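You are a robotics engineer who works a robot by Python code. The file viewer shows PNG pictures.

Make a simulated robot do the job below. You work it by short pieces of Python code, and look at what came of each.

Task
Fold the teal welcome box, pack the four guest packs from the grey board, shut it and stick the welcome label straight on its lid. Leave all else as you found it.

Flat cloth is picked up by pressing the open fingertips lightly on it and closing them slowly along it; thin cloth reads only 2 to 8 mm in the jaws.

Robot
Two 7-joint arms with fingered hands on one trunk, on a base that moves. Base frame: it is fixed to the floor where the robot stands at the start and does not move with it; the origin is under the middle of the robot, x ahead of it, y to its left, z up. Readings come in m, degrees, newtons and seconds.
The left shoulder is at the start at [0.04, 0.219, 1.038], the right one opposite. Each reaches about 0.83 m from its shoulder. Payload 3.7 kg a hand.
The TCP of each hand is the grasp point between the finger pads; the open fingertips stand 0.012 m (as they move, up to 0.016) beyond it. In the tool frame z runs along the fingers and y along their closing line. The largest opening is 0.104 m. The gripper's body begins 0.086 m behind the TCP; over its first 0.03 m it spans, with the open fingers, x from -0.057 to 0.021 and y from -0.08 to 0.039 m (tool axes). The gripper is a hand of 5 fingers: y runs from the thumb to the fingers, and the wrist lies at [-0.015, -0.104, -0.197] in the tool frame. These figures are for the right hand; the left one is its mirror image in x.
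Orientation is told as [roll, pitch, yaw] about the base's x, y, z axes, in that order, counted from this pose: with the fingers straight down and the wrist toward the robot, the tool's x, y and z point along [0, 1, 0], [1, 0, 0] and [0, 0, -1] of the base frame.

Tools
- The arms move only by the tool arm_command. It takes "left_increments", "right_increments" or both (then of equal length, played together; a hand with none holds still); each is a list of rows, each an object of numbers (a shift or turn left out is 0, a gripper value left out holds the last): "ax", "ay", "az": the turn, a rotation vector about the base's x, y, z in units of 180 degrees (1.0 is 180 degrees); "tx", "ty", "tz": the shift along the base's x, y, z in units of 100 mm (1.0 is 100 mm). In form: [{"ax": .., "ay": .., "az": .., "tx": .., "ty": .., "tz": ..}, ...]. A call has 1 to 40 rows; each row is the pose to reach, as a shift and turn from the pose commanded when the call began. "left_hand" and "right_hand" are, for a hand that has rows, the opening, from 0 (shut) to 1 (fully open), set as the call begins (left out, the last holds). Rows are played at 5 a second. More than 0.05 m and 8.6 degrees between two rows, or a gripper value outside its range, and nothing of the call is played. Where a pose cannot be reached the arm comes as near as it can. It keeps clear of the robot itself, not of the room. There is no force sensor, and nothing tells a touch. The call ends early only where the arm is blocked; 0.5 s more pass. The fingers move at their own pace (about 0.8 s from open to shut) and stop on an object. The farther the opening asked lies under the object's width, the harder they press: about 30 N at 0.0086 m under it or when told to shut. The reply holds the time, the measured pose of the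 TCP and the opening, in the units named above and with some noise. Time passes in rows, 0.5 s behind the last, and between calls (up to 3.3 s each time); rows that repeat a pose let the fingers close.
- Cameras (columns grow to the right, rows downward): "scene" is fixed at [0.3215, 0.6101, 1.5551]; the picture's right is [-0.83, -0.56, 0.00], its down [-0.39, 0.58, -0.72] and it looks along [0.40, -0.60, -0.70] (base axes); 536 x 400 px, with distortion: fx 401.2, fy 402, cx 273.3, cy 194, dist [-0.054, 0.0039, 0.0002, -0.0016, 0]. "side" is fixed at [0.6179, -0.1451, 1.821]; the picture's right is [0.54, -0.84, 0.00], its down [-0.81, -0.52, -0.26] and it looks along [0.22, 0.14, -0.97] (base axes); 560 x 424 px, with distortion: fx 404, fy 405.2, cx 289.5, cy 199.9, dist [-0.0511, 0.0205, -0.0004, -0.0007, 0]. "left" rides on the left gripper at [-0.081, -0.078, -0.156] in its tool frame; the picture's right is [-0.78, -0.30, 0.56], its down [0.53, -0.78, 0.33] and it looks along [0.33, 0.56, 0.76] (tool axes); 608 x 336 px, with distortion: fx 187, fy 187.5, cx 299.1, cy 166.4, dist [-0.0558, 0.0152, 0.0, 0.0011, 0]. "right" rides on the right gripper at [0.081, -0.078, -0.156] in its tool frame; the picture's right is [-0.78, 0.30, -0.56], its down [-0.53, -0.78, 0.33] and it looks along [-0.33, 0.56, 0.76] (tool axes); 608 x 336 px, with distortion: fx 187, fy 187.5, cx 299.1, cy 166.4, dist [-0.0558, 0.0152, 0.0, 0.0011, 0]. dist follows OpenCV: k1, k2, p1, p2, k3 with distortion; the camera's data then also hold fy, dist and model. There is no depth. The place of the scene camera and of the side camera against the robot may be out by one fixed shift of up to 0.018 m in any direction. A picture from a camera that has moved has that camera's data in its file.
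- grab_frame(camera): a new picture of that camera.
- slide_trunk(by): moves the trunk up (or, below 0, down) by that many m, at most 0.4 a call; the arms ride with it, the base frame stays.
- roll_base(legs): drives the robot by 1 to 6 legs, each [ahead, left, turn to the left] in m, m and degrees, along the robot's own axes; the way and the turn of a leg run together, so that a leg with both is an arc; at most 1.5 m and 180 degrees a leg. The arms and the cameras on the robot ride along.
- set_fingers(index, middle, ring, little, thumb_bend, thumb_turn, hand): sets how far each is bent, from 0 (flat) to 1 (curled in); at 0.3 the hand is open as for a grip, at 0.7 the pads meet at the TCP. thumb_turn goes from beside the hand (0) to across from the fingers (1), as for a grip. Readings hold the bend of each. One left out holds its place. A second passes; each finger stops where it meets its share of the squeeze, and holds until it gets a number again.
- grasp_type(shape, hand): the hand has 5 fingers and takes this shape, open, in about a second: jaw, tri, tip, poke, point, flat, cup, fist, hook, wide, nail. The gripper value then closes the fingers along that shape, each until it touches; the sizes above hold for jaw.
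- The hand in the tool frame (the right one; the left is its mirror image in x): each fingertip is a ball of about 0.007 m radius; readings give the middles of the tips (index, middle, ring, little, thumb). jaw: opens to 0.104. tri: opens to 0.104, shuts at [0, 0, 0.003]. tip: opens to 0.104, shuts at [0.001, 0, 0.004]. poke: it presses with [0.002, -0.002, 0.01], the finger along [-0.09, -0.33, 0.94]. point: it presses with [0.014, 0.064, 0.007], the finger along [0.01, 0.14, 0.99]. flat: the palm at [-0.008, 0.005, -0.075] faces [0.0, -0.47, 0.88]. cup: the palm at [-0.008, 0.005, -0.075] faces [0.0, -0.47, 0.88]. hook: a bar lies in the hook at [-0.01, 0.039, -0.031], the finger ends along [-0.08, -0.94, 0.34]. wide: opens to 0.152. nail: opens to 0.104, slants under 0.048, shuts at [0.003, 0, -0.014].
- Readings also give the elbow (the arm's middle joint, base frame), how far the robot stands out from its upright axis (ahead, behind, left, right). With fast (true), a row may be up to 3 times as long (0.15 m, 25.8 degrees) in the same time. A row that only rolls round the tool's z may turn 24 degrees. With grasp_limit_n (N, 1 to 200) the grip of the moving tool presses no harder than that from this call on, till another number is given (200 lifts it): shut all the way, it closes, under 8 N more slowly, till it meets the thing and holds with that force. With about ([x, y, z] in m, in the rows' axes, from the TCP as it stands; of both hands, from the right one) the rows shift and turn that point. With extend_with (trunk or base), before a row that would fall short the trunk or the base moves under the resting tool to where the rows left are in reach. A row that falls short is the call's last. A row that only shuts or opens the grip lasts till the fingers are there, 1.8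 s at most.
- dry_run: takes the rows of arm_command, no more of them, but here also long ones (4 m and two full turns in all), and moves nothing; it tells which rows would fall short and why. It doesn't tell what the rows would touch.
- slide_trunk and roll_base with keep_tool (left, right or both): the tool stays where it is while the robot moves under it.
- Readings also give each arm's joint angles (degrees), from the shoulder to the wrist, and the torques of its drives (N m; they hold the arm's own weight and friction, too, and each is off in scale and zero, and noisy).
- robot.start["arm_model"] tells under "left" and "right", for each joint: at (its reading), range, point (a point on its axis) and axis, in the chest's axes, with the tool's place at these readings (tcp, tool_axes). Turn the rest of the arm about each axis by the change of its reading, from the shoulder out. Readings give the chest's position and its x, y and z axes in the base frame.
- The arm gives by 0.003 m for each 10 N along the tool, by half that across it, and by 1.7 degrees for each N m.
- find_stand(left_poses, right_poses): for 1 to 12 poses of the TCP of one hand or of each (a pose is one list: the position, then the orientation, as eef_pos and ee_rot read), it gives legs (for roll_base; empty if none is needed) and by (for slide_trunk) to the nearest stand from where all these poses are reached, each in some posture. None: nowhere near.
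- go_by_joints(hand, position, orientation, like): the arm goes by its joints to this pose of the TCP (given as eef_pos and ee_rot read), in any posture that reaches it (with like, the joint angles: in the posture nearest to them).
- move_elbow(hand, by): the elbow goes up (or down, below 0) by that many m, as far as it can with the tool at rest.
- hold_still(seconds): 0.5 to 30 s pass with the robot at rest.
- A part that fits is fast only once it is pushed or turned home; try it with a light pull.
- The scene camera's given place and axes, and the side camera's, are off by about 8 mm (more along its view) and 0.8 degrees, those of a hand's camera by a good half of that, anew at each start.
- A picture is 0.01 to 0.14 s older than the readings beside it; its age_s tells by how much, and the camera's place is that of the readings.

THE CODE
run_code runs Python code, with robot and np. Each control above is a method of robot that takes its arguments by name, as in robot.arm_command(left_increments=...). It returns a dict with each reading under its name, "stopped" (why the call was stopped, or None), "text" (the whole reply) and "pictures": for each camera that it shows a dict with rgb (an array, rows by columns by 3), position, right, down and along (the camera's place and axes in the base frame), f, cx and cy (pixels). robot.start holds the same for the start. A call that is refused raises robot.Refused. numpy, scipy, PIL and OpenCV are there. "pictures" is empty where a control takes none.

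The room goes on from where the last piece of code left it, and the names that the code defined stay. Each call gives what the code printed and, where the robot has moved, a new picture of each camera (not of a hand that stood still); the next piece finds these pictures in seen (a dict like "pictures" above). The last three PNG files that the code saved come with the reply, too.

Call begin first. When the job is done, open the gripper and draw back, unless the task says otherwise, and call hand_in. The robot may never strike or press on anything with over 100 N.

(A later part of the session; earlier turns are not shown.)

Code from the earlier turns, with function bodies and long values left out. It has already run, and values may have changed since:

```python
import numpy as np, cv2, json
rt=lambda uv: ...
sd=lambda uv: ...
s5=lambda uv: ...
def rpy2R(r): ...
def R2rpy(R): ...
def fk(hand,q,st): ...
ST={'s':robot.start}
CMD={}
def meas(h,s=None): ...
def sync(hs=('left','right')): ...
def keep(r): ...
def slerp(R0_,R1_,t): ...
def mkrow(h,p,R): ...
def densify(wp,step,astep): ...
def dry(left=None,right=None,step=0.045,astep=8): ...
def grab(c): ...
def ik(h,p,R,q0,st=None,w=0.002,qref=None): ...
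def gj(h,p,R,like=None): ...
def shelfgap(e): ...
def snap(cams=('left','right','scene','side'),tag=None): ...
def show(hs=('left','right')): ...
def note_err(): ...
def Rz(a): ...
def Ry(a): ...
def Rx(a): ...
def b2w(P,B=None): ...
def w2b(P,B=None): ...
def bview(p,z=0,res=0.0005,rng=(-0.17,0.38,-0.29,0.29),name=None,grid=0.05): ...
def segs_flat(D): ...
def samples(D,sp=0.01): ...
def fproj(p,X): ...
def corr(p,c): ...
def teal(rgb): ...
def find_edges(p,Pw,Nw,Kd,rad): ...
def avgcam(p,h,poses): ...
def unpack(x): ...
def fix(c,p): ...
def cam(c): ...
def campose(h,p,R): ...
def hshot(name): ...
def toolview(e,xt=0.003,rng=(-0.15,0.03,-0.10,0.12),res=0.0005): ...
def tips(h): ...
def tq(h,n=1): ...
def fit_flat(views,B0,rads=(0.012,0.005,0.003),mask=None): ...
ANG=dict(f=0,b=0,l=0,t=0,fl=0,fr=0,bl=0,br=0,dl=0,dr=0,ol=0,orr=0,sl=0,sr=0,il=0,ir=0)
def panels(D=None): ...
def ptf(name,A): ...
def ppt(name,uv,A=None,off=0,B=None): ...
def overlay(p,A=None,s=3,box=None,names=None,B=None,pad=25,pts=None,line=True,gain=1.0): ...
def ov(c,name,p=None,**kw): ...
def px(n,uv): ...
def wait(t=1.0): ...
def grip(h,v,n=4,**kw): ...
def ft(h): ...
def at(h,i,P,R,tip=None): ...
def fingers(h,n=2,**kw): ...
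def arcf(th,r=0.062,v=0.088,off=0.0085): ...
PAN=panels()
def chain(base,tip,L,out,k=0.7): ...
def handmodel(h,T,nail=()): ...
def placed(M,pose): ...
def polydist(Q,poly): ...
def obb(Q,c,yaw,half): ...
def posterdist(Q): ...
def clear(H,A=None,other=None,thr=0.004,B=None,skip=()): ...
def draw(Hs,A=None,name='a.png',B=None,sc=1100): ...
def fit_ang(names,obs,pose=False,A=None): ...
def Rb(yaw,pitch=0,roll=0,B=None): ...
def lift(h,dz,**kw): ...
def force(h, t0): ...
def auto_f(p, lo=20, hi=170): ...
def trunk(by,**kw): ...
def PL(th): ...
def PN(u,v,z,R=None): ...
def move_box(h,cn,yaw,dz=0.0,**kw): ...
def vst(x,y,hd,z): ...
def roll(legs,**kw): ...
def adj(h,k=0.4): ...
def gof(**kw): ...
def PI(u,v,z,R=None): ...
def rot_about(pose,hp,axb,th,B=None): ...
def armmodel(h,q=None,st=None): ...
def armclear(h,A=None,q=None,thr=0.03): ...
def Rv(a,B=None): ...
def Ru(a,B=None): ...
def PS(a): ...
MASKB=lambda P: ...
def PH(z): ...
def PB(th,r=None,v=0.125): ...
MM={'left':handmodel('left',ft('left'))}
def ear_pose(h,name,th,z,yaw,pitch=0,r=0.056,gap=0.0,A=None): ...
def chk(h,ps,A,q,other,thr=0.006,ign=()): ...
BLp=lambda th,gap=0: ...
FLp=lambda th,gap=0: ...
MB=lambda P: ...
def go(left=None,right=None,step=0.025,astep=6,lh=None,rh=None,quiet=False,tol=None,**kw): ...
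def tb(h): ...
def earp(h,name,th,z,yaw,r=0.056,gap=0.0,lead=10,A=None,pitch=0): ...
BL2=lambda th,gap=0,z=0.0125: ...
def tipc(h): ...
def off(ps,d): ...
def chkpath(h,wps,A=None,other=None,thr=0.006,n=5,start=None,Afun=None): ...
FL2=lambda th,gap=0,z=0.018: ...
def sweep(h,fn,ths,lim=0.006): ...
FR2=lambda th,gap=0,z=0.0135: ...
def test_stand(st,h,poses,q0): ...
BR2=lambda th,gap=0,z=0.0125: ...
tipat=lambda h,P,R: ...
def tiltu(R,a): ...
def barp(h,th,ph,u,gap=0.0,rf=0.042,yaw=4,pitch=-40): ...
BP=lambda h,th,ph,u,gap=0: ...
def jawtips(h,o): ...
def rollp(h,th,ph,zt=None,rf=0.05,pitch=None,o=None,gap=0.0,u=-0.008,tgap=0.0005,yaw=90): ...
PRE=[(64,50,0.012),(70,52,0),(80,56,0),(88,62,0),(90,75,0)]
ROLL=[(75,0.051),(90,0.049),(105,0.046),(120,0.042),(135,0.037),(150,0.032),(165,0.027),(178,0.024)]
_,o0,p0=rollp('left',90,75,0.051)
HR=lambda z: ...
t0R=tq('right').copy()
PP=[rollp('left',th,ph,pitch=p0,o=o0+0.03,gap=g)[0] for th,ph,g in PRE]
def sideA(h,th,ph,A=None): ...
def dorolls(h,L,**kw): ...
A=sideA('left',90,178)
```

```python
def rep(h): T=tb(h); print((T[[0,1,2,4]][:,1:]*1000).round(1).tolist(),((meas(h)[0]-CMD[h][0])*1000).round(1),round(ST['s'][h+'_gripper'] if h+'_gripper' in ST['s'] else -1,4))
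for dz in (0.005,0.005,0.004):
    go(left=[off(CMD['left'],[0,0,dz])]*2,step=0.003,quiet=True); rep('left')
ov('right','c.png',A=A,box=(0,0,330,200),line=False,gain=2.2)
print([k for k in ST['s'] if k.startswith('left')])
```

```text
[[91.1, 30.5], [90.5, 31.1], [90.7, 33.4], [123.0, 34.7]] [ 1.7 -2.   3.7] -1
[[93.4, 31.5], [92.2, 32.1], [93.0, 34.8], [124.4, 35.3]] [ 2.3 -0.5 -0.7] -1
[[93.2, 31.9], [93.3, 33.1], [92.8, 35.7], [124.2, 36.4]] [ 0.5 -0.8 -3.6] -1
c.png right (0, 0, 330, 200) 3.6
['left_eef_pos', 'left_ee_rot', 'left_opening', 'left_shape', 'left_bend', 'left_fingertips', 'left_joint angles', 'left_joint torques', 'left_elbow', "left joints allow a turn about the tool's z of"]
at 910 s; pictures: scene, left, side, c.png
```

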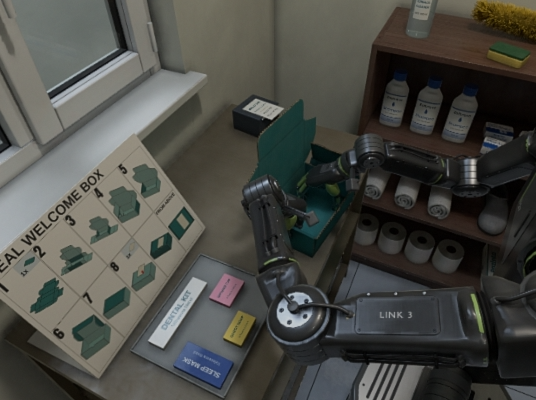

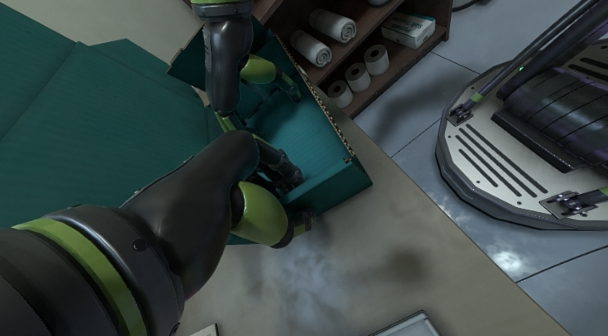

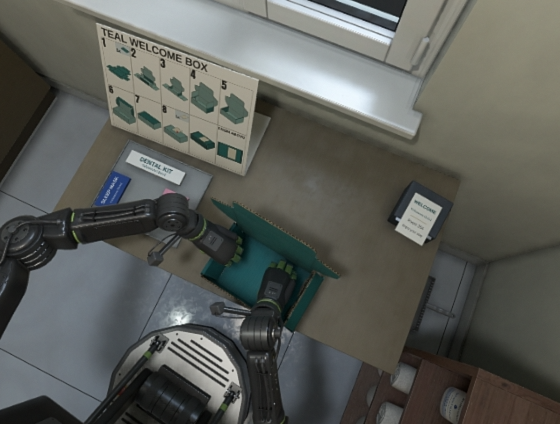

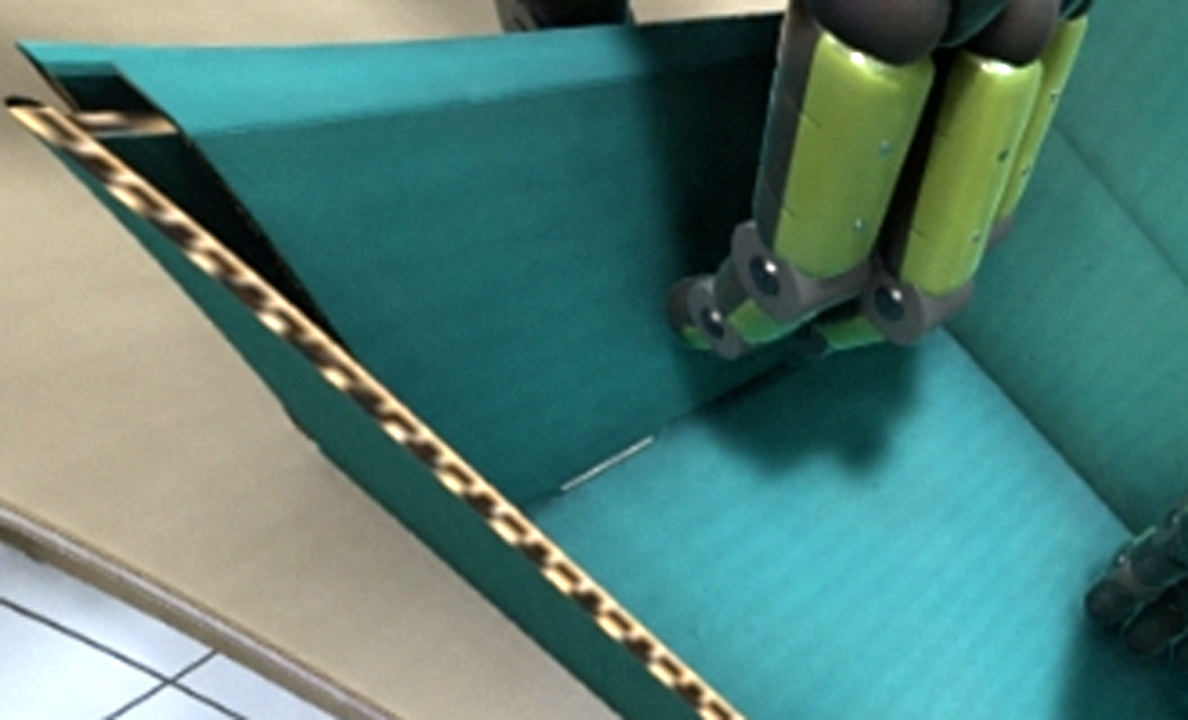

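```python
go(left=[off(CMD['left'],[0,0.001,-0.001])]*6,lh=0.0,grasp_limit_n=25,quiet=True); rep('left'); print(ST['s']['left_opening'])
ov('right','c.png',A=A,box=(0,0,330,200),line=False,gain=2.2); ov('side','b.png',A=sideA('left',90,180))
```

```text
[[104.4, 33.2], [102.8, 34.9], [101.6, 37.7], [121.9, 35.9]] [ 1.4  2.2 -2.5] -1
0.0102
c.png right (0, 0, 330, 200) 3.6
b.png side (175, 171, 365, 357) 5.4
at 912 s; pictures: scene, left, side, c.png, b.png
```

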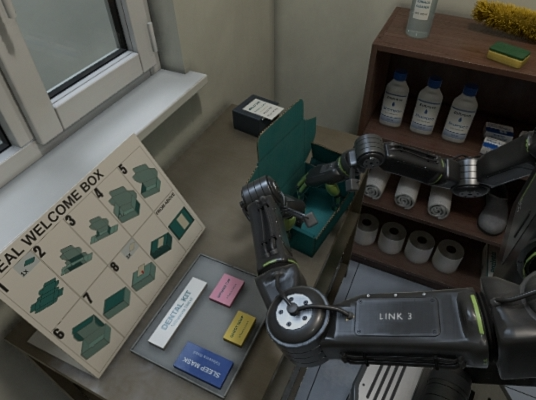

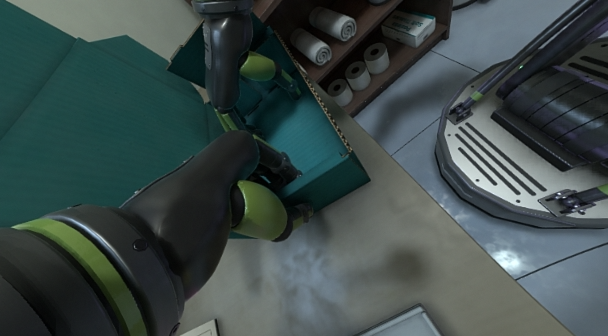

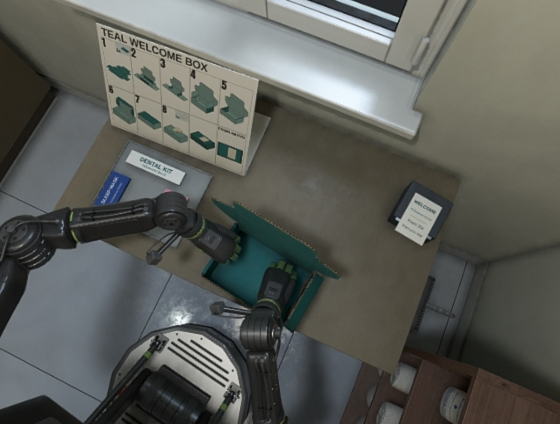

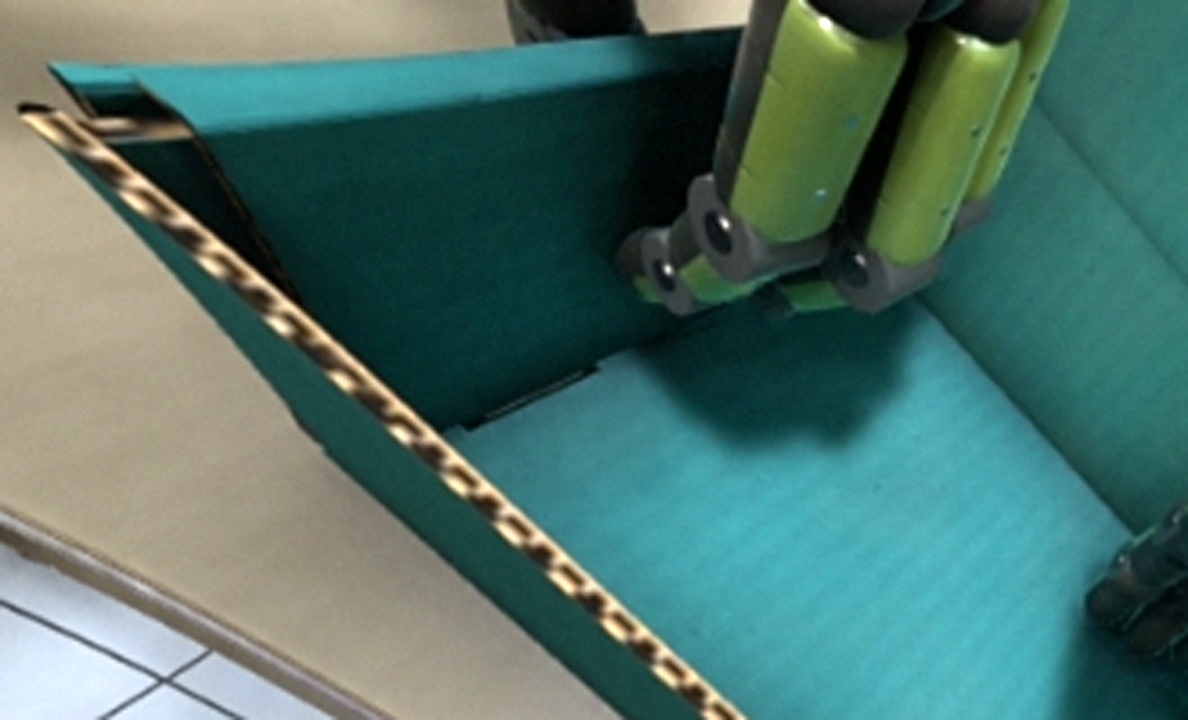

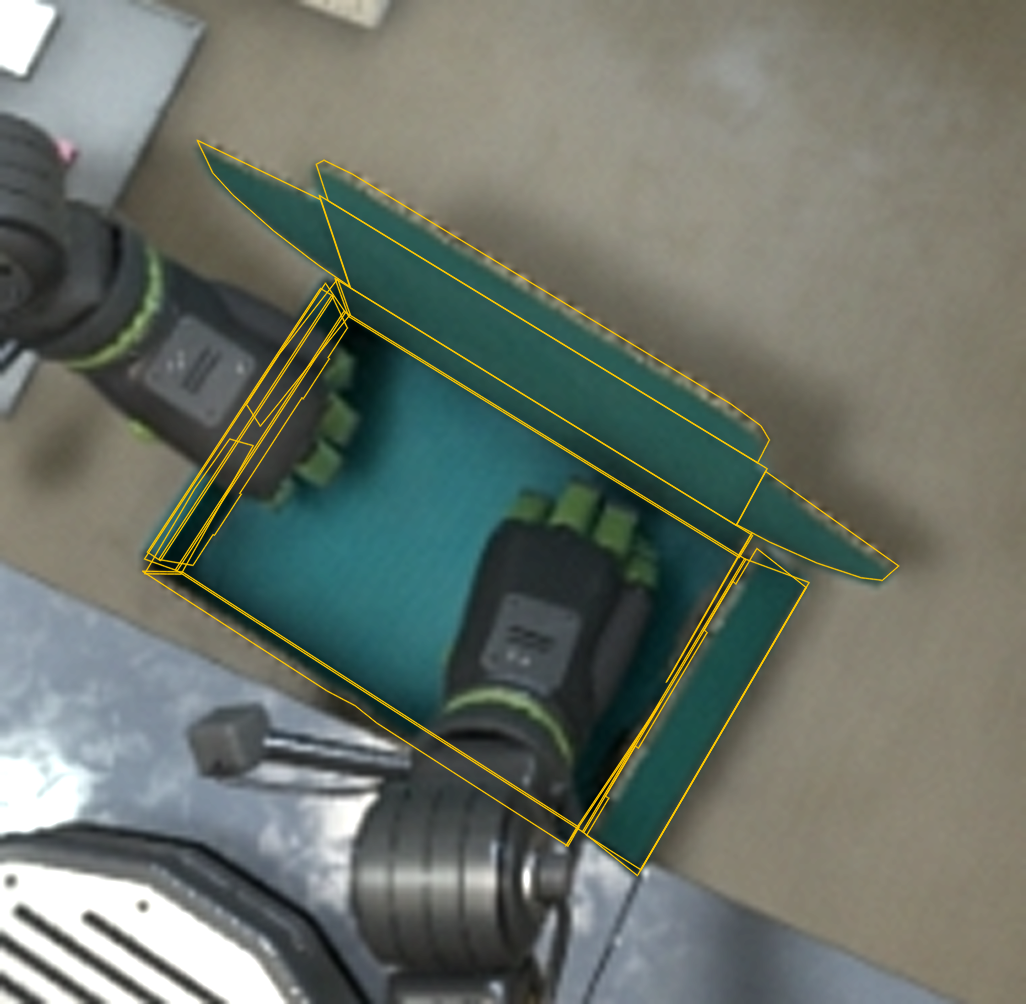

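```python
for dz in (-0.005,-0.005,-0.003):
    go(left=[off(CMD['left'],[0,0,dz])]*2,step=0.003,quiet=True,tol=0.016); rep('left')
ov('right','a.png',A=A,box=(0,0,330,200),line=False,gain=2.2)
go(left=[off(CMD['left'],[0,0,0.006])]*2,step=0.003,quiet=True)
grip('left',0.3,5); rep('left')
ov('right','c.png',A=A,box=(0,0,330,200),line=False,gain=2.2); ov('side','b.png',A=sideA('left',90,180))
```

```text
[[103.9, 33.8], [104.4, 34.3], [101.5, 37.3], [122.7, 34.3]] [1.3 2.  2. ] -1
[[103.5, 32.3], [103.8, 32.8], [100.7, 36.1], [122.3, 32.8]] [0.9 1.6 5.5] -1
[[104.1, 32.8], [103.5, 32.4], [100.5, 35.8], [122.0, 32.4]] [0.8 1.3 8.1] -1
a.png right (0, 0, 330, 200) 3.6
[[87.8, 25.9], [88.3, 27.5], [87.7, 31.0], [133.8, 30.7]] [ 1.9 -0.3 -0.4] -1
c.png right (0, 0, 330, 200) 3.6
b.png side (175, 171, 365, 357) 5.4
at 917 s; pictures: scene, left, side, a.png, c.png, b.png
```

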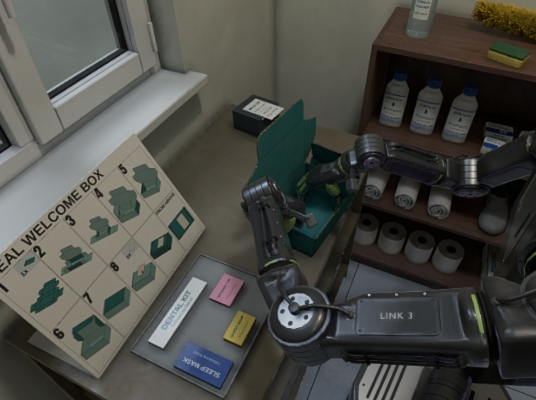

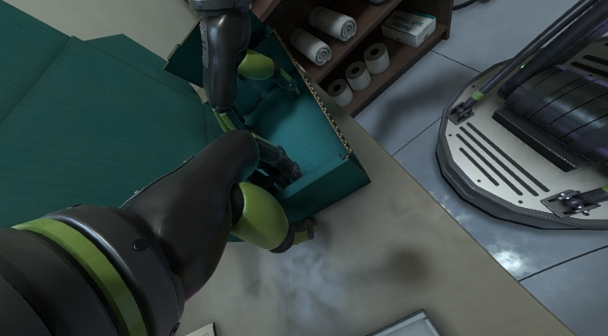

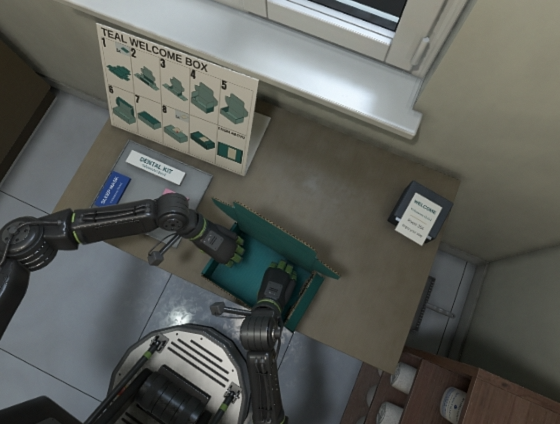

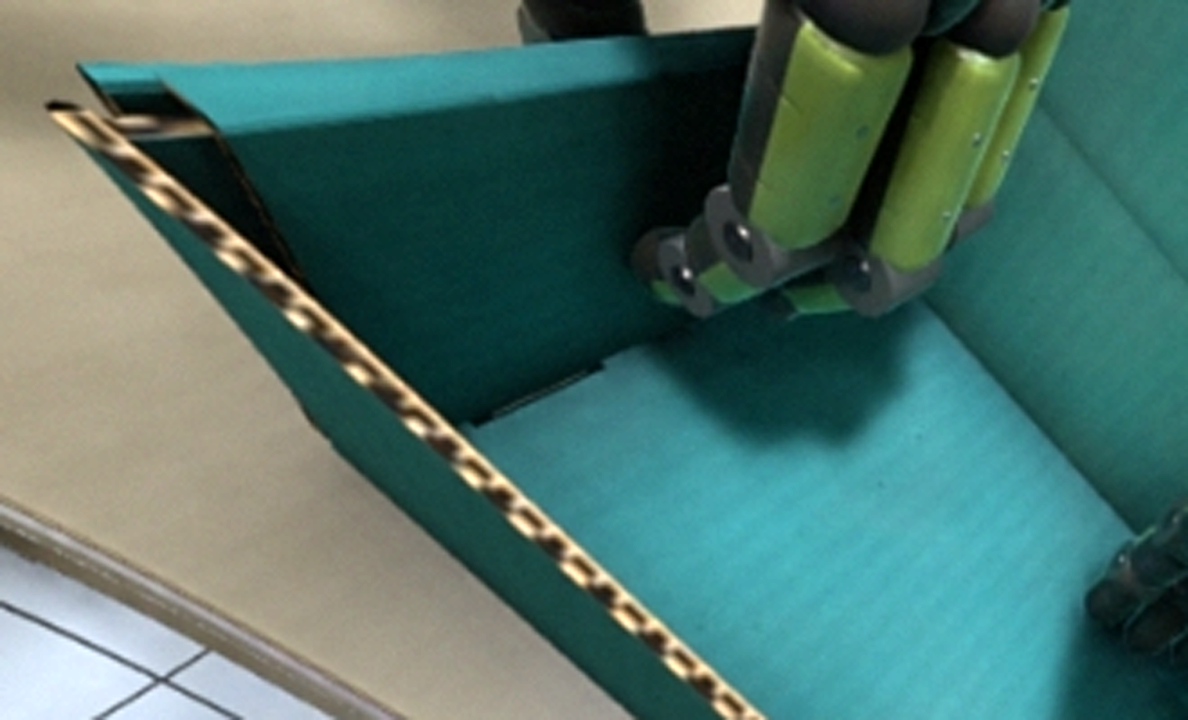

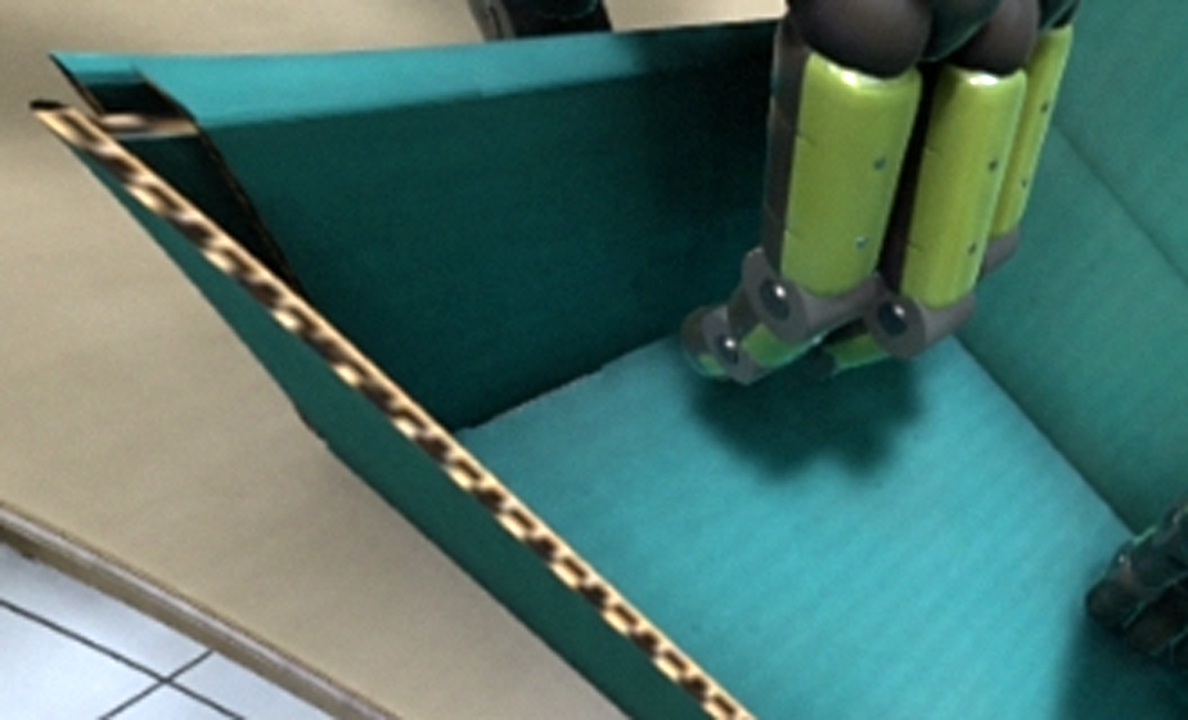

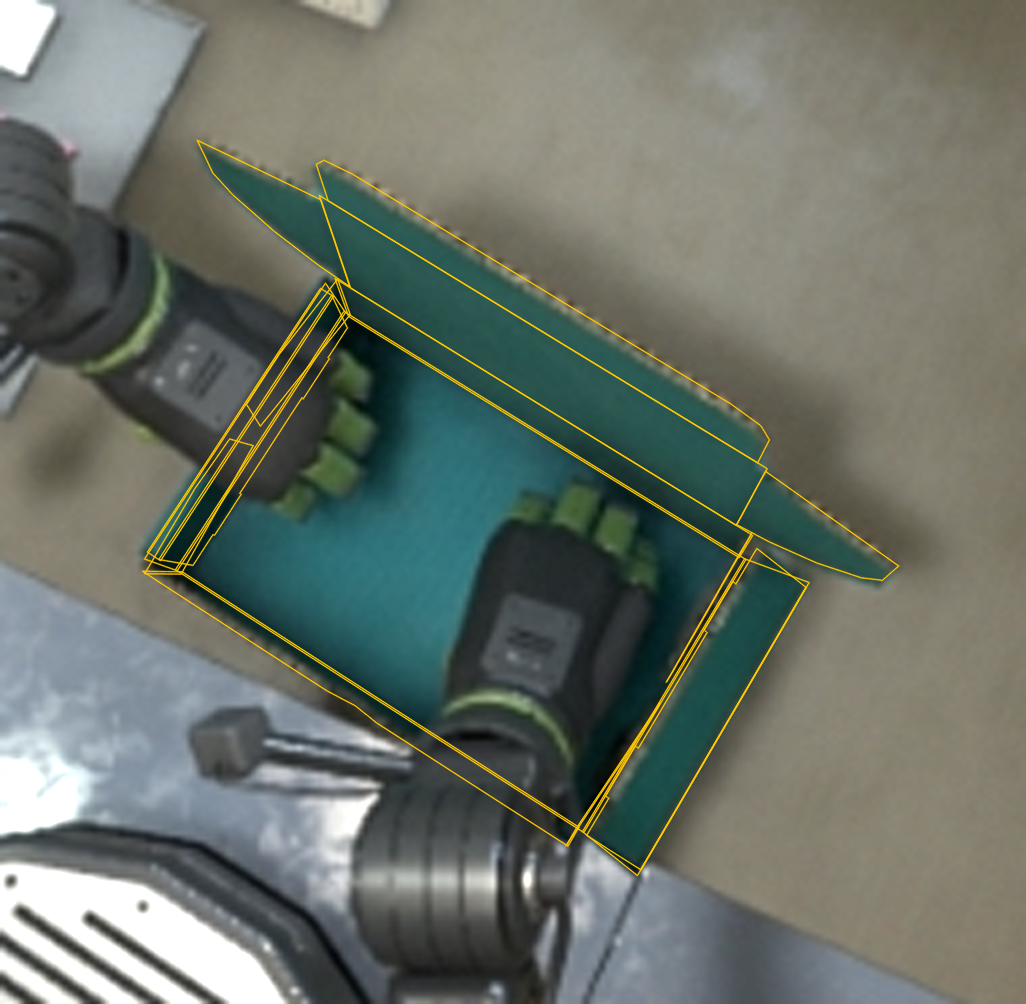

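```python
ANG.update(ol=89,sl=90,il=91,fl=90,bl=90)
gof(left=[off(CMD['left'],[0,0,0.075]),(b2w([-0.08,0.17,0.14]),Rb(-55,-3))],grasp_limit_n=200,step=0.015,quiet=True)
go(right=HR(0.02),step=0.008,quiet=True); adj('right')
gof(right=[HR(0.12),(b2w([-0.06,-0.06,0.19]),Rb(30,-10)),(b2w([-0.06,-0.19,0.20]),Rb(65,-25))],quiet=True)
HLf=lambda z:(b2w([-0.005,0.042,z]),Rb(-14,-0.7)); MM['left']=handmodel('left',jawtips('left',0.68))
print(chk('left',HLf(0.0095),ANG,np.array(ST['s']['left_joint angles']),None,thr=0.008))
oth=placed(MM['left'],HLf(0.0095)); q=np.array(ST['s']['right_joint angles']); show()
PRE=[(65,46,0.012),(70,50,0),(80,56,0),(88,62,0),(90,75,0)]
_,o0,p0=rollp('right',90,75,0.051)
for th,ph,g in PRE[::2]:
    ps,o,p_=rollp('right',th,ph,pitch=p0,o=o0+0.03,gap=g); MM['right']=handmodel('right',jawtips('right',o))
    q,c_,e=chk('right',ps,sideA('right',th,ph),q,oth,thr=-0.001); print(th,ph,round(o,2),round(p_),np.round(q),c_,e,clear(placed(MM['right'],ps),thr=0.08,skip=list(PAN)+['table']))
for ph,zt in ROLL[1::2]:
    ps,o,p_=rollp('right',90,ph,zt); MM['right']=handmodel('right',jawtips('right',o))
    q,c_,e=chk('right',ps,sideA('right',90,ph),q,oth,thr=-0.001); print(ph,round(o,2),round(p_),np.round(q),c_,e)
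ov('side','b.png'); ov('right','c.png')
```

```text
(array([ 58.6876,  14.5728, -80.2268,  89.9463,  26.5096, -72.1698,  63.657 ]), {'idxT:base': -0.7, 'mid2:base': 6.7, 'midT:base': -1.3, 'rngT:base': 3.1, 'thT:base': -1.2, 'mid1:b': 7.7, 'mid2:b': 7.7, 'idxT:table': 1.5, 'midT:table': 0.9, 'rngT:table': 5.3, 'thT:table': 1.0}, (np.float64(0.0), ''))
left [0.5654 0.1349 0.9045] [  0.3  -3.1 -53.7] err mm [ 1.4 -1.5 -0.5] deg [ 0.1 -0.2 -0.1] open 0.0325 
   q [71.7, 50.9, -75.4, 118.4, 71.8, -56.2, 12.4] elbow [0.3608, 0.4925, 1.0728] 
right [ 0.5931 -0.222   0.9626] [  0.2 -25.4  66.4] err mm [ 0.1  0.7 -1.1] deg [ 0.4  0.  -0. ] open 0.0687 
   q [25.0, 40.2, 8.2, 101.5, 94.3, -89.0, -44.0] elbow [0.2985, -0.3876, 0.9243] gap 0.097
65 46 0.62 -37 [  43.   28.   -1.   52.   97. -108.  -87.] {} (np.float64(0.0), np.float64(0.139)) {'wrist:shelf': 35.0}
80 56 0.62 -37 [  39.   24.   -2.   59.   96. -103.  -83.] {} (np.float64(0.0), np.float64(0.161)) {}
90 75 0.62 -37 [ 37.  21.  -4.  60.  94. -99. -84.] {} (np.float64(0.0), np.float64(0.177)) {}
90 0.57 -27 [ 38.  22.  -8.  66.  88. -97. -79.] {} (np.float64(0.0), np.float64(0.174))
120 0.48 -11 [ 39.  22. -15.  73.  76. -96. -72.] {} (np.float64(0.0), np.float64(0.172))
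150 0.32 -1 [ 40.  23. -20.  75.  69. -96. -69.] {} (np.float64(0.0), np.float64(0.171))
178 0.11 3 [ 41.  23. -22.  75.  66. -96. -69.] {} (np.float64(0.0), np.float64(0.168))
b.png side (175, 171, 365, 357) 5.4
c.png right (182, 60, 402, 254) 5.2
at 925 s; pictures: scene, right, left, side, b.png, c.png
```

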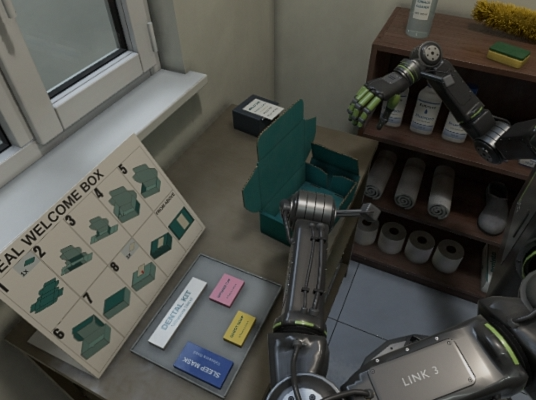

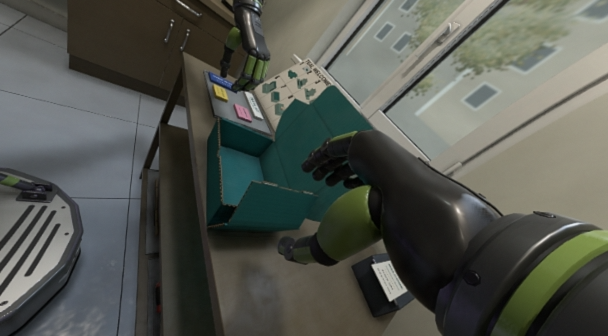

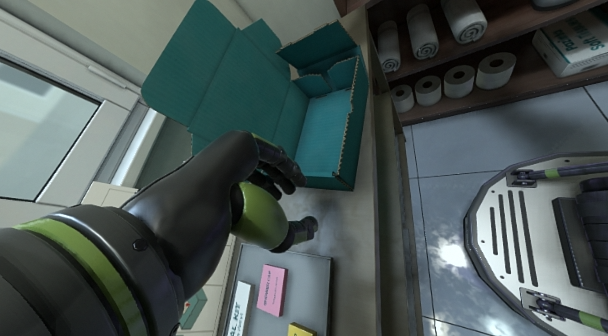

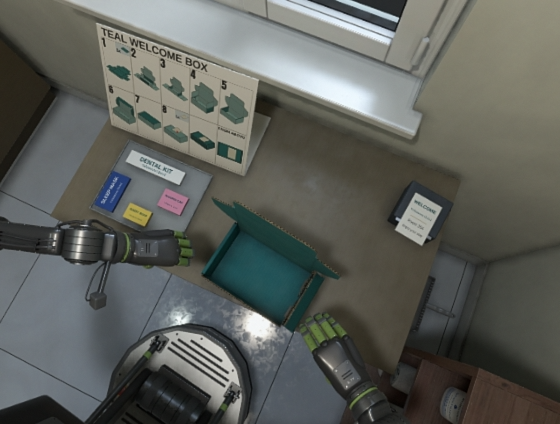

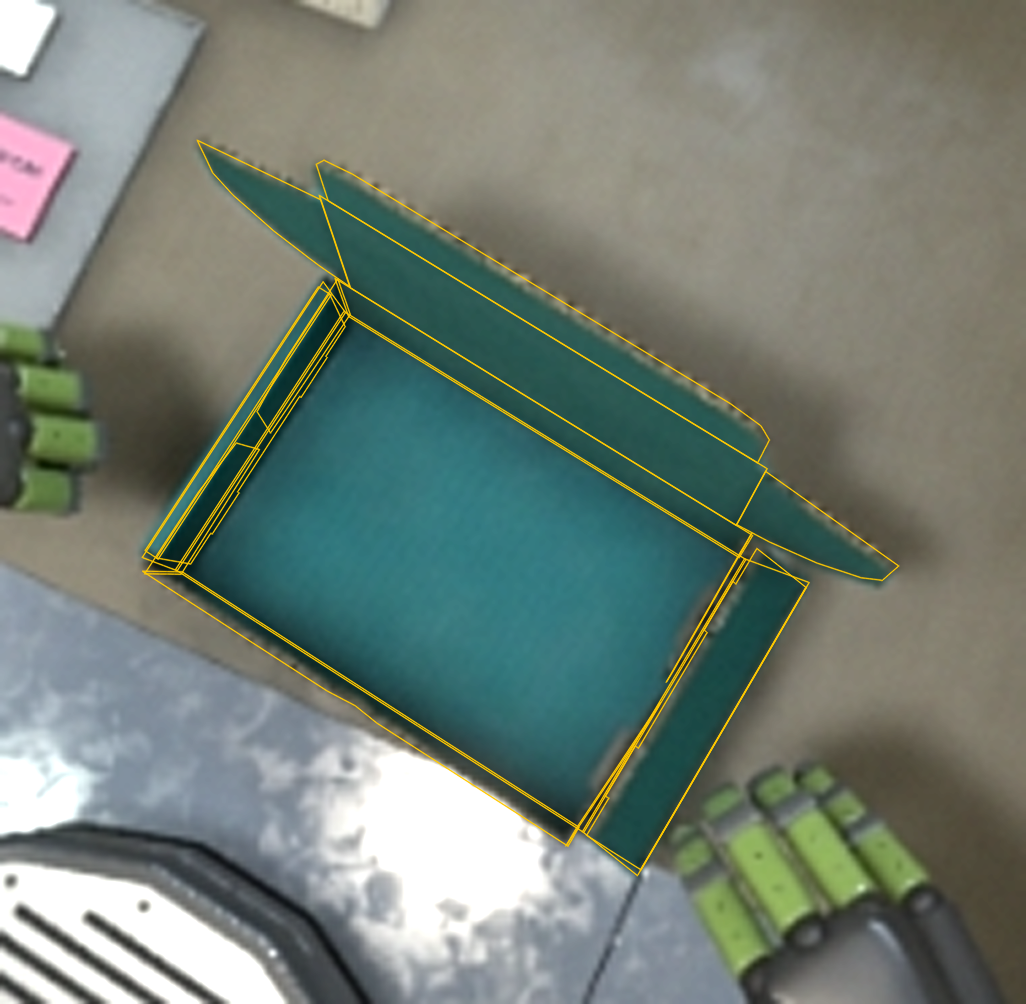

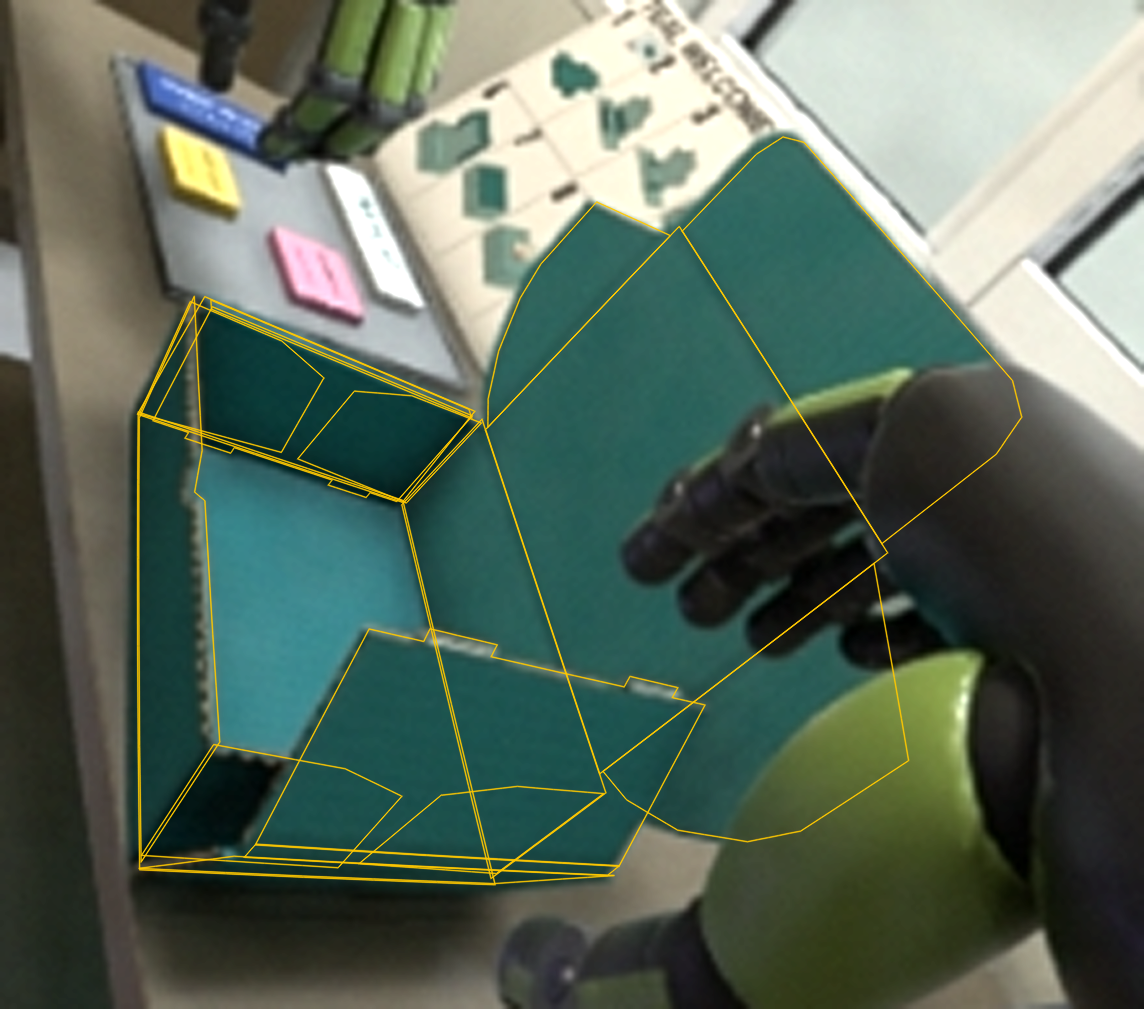

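```python
gof(left=[(b2w([-0.03,0.05,0.14]),Rb(-20,-1)),HLf(0.10)],lh=0.68,quiet=True); gof(left=HLf(0.02),step=0.015,quiet=True)
t0L=tq('left').copy()
for z in (0.010,0.003,-0.002):
    go(left=HLf(z),quiet=True,tol=0.018); print(z,force('left',t0L))
print(tb('left').round(4))
PP=[rollp('right',th,ph,pitch=p0,o=o0+0.03,gap=g)[0] for th,ph,g in PRE]
gof(right=[off(PP[0],[-0.005,-0.003,0.04]),PP[0]],rh=o0+0.03,step=0.015,grasp_limit_n=15)
go(right=PP[1:],step=0.006); print(tb('right').round(4))
ov('left','a.png',A=sideA('right',90,75),box=(278,0,608,200),line=False,gain=2.0)
dorolls('right',ROLL[1:6])
A=sideA('right',90,150)
ov('side','b.png',A=A); ov('left','c.png',A=A,box=(278,0,608,200),line=False,gain=2.0)
```

```text
0.01 [ 0.3 -0.2 -0.4]
0.003 [  1.8  -1.9 -11.5]
-0.002 [  1.7  -1.8 -20.2]
[[ 0.036   0.0229  0.0068]
 [ 0.0401  0.0382  0.0074]
 [ 0.0459  0.0543  0.0107]
 [ 0.0503  0.069   0.0237]
 [-0.046   0.0497  0.0072]]
right [ 0.6444 -0.2113  0.8703] [  0.  -36.9  91.1] err mm [-0.2 -1.   0.8] deg [ 0.1  0.  -0.4] open 0.065 
   q [43.1, 31.1, -7.6, 52.2, 102.8, -104.0, -87.3] elbow [0.3783, -0.3442, 0.9489] gap 0.126
right [ 0.6428 -0.1283  0.8405] [  0.  -36.9  91.4] err mm [ 0.3 -0.4  0.6] deg [ 0.1  0.  -0.1] open 0.065 
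   q [37.7, 23.9, -9.6, 60.4, 99.4, -95.8, -84.4] elbow [0.3698, -0.3072, 0.9186] gap 0.164
[[-0.0136 -0.063   0.0964]
 [ 0.003  -0.0625  0.0967]
 [ 0.0204 -0.0639  0.0986]
 [ 0.036  -0.0698  0.1111]
 [-0.0074 -0.1276  0.0492]]
a.png left (278, 0, 608, 200) 3.6
90 0.57 [[-57.4, 82.5], [-57.3, 83.4], [-59.3, 86.6], [-123.2, 49.2]] [1.3 0.4 0.5]
105 0.53 [[-61.8, 68.1], [-60.4, 68.3], [-65.5, 70.1], [-122.5, 48.2]] [ 1.8 -1.3  1.8]
120 0.48 [[-59.3, 53.9], [-58.7, 55.7], [-63.8, 56.9], [-123.0, 42.2]] [0.5 0.5 0.7]
135 0.41 [[-66.4, 41.2], [-64.0, 42.1], [-68.0, 46.0], [-124.2, 37.7]] [-0.1 -0.8 -0.2]
150 0.32 [[-77.3, 33.1], [-76.9, 34.1], [-74.8, 36.5], [-120.9, 34.6]] [-0.  -1.5  1.1]
b.png side (175, 171, 365, 352) 5.5
c.png left (278, 0, 608, 200) 3.6
at 943 s; pictures: scene, right, left, side, a.png, b.png, c.png
```

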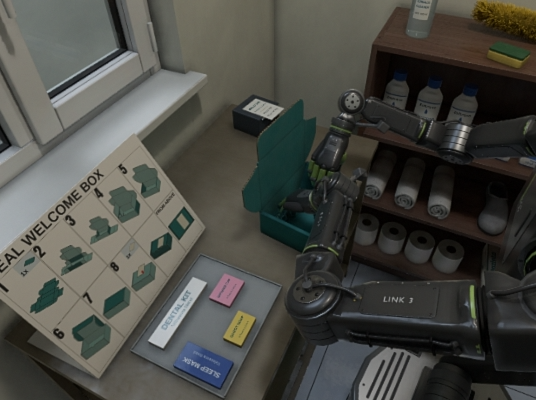

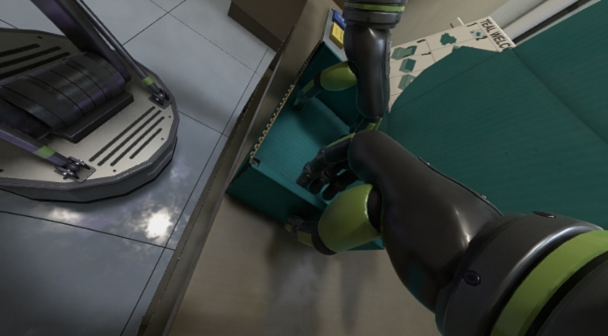

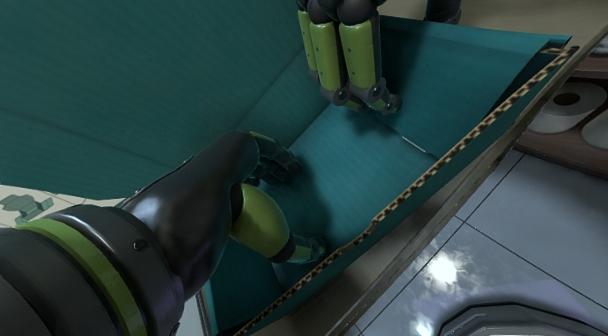

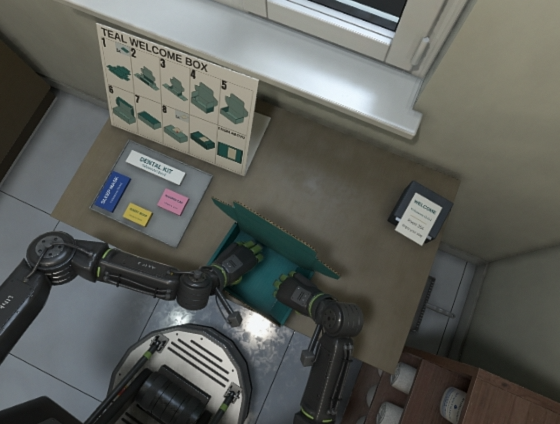

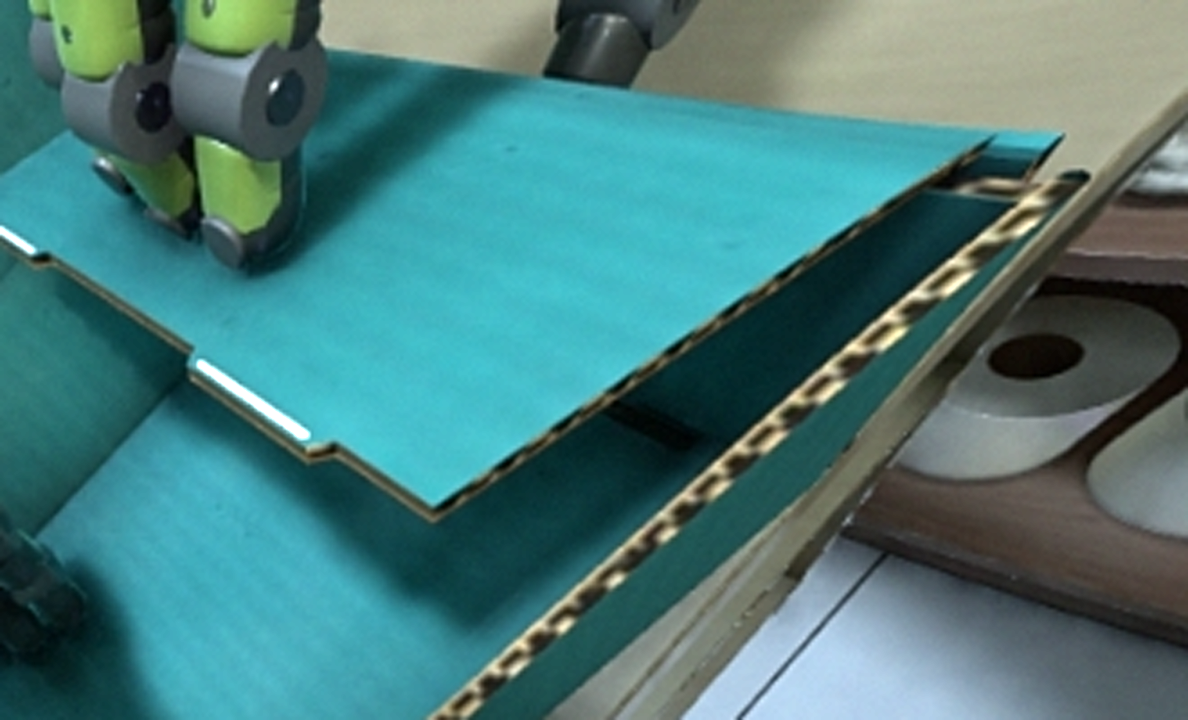

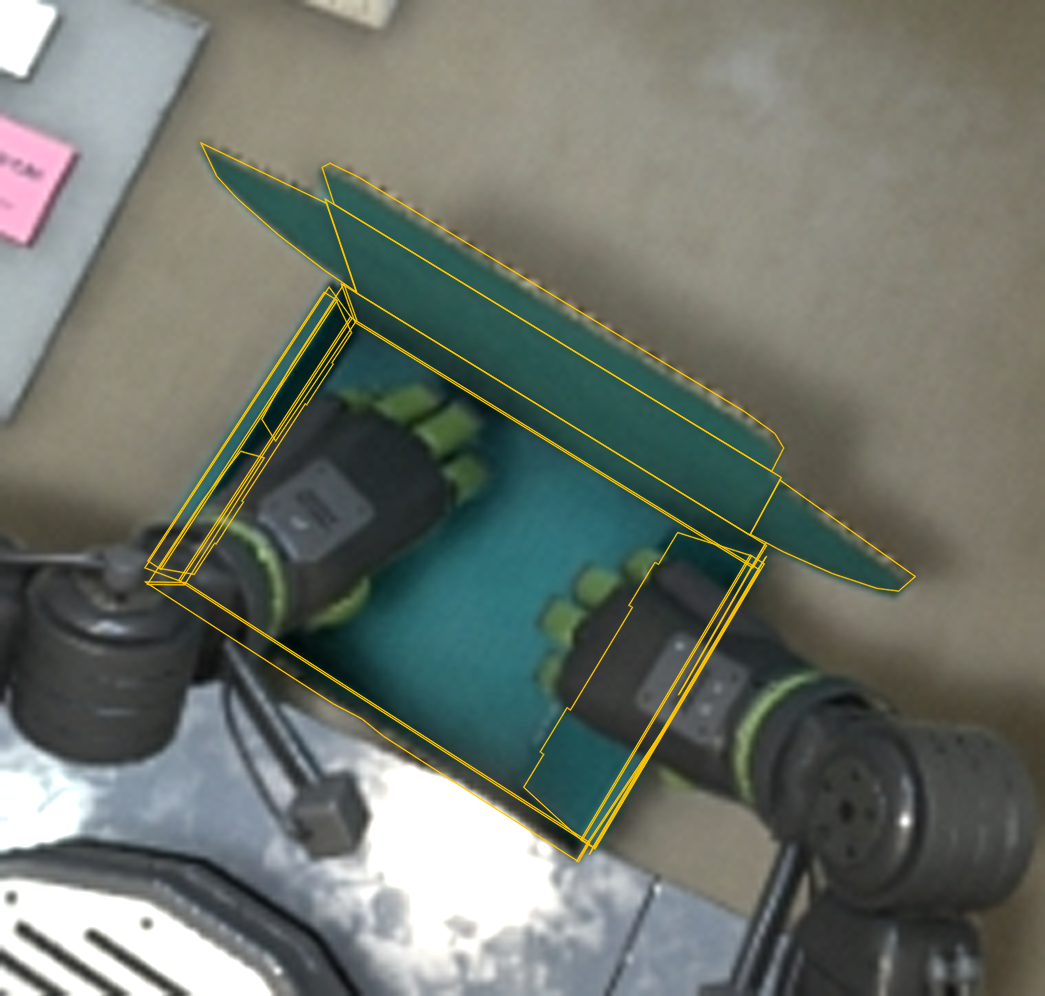

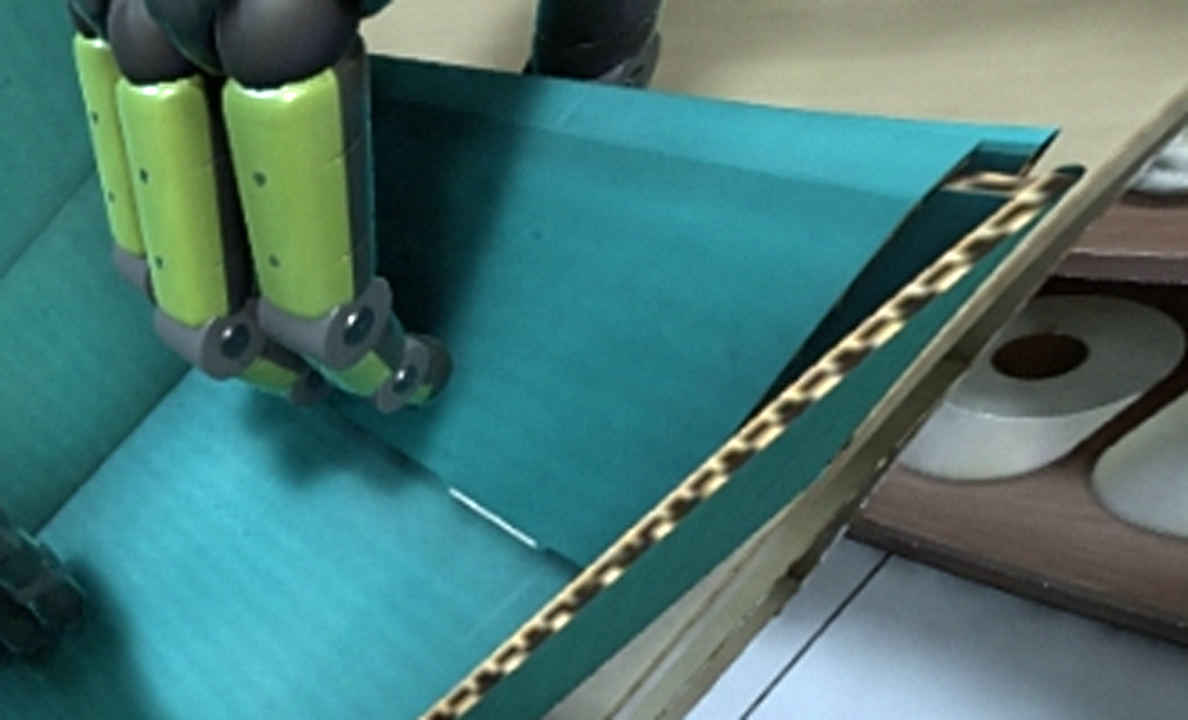

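```python
ps,o,_=rollp('right',90,165,0.027); go(right=[off(ps,[0,0,0.004])]*2,rh=o,step=0.005,astep=3,quiet=True); rep('right')
ps,o,_=rollp('right',90,178,0.024); go(right=[off(ps,[0,0,0.011])]*3,rh=o,step=0.004,astep=3,quiet=True); rep('right')
go(right=[off(ps,[0,-0.001,0.014])]*7,rh=0.0,grasp_limit_n=25,quiet=True); rep('right'); print(ST['s']['right_opening'])
ov('left','c.png',A=A,box=(278,0,608,200),line=False,gain=2.2)
```

```text
[[-86.6, 29.9], [-86.0, 30.7], [-84.9, 33.5], [-120.9, 32.7]] [ 0.9 -0.7  0.5] -1
[[-89.8, 29.4], [-89.8, 30.5], [-89.9, 34.2], [-121.7, 33.9]] [-0.2  1.7 -2.4] -1
[[-101.0, 34.7], [-100.4, 34.8], [-98.8, 38.5], [-119.9, 36.2]] [ 0.5 -0.3 -2.3] -1
0.0079
c.png left (278, 0, 608, 200) 3.6
at 947 s; pictures: scene, right, side, c.png
```

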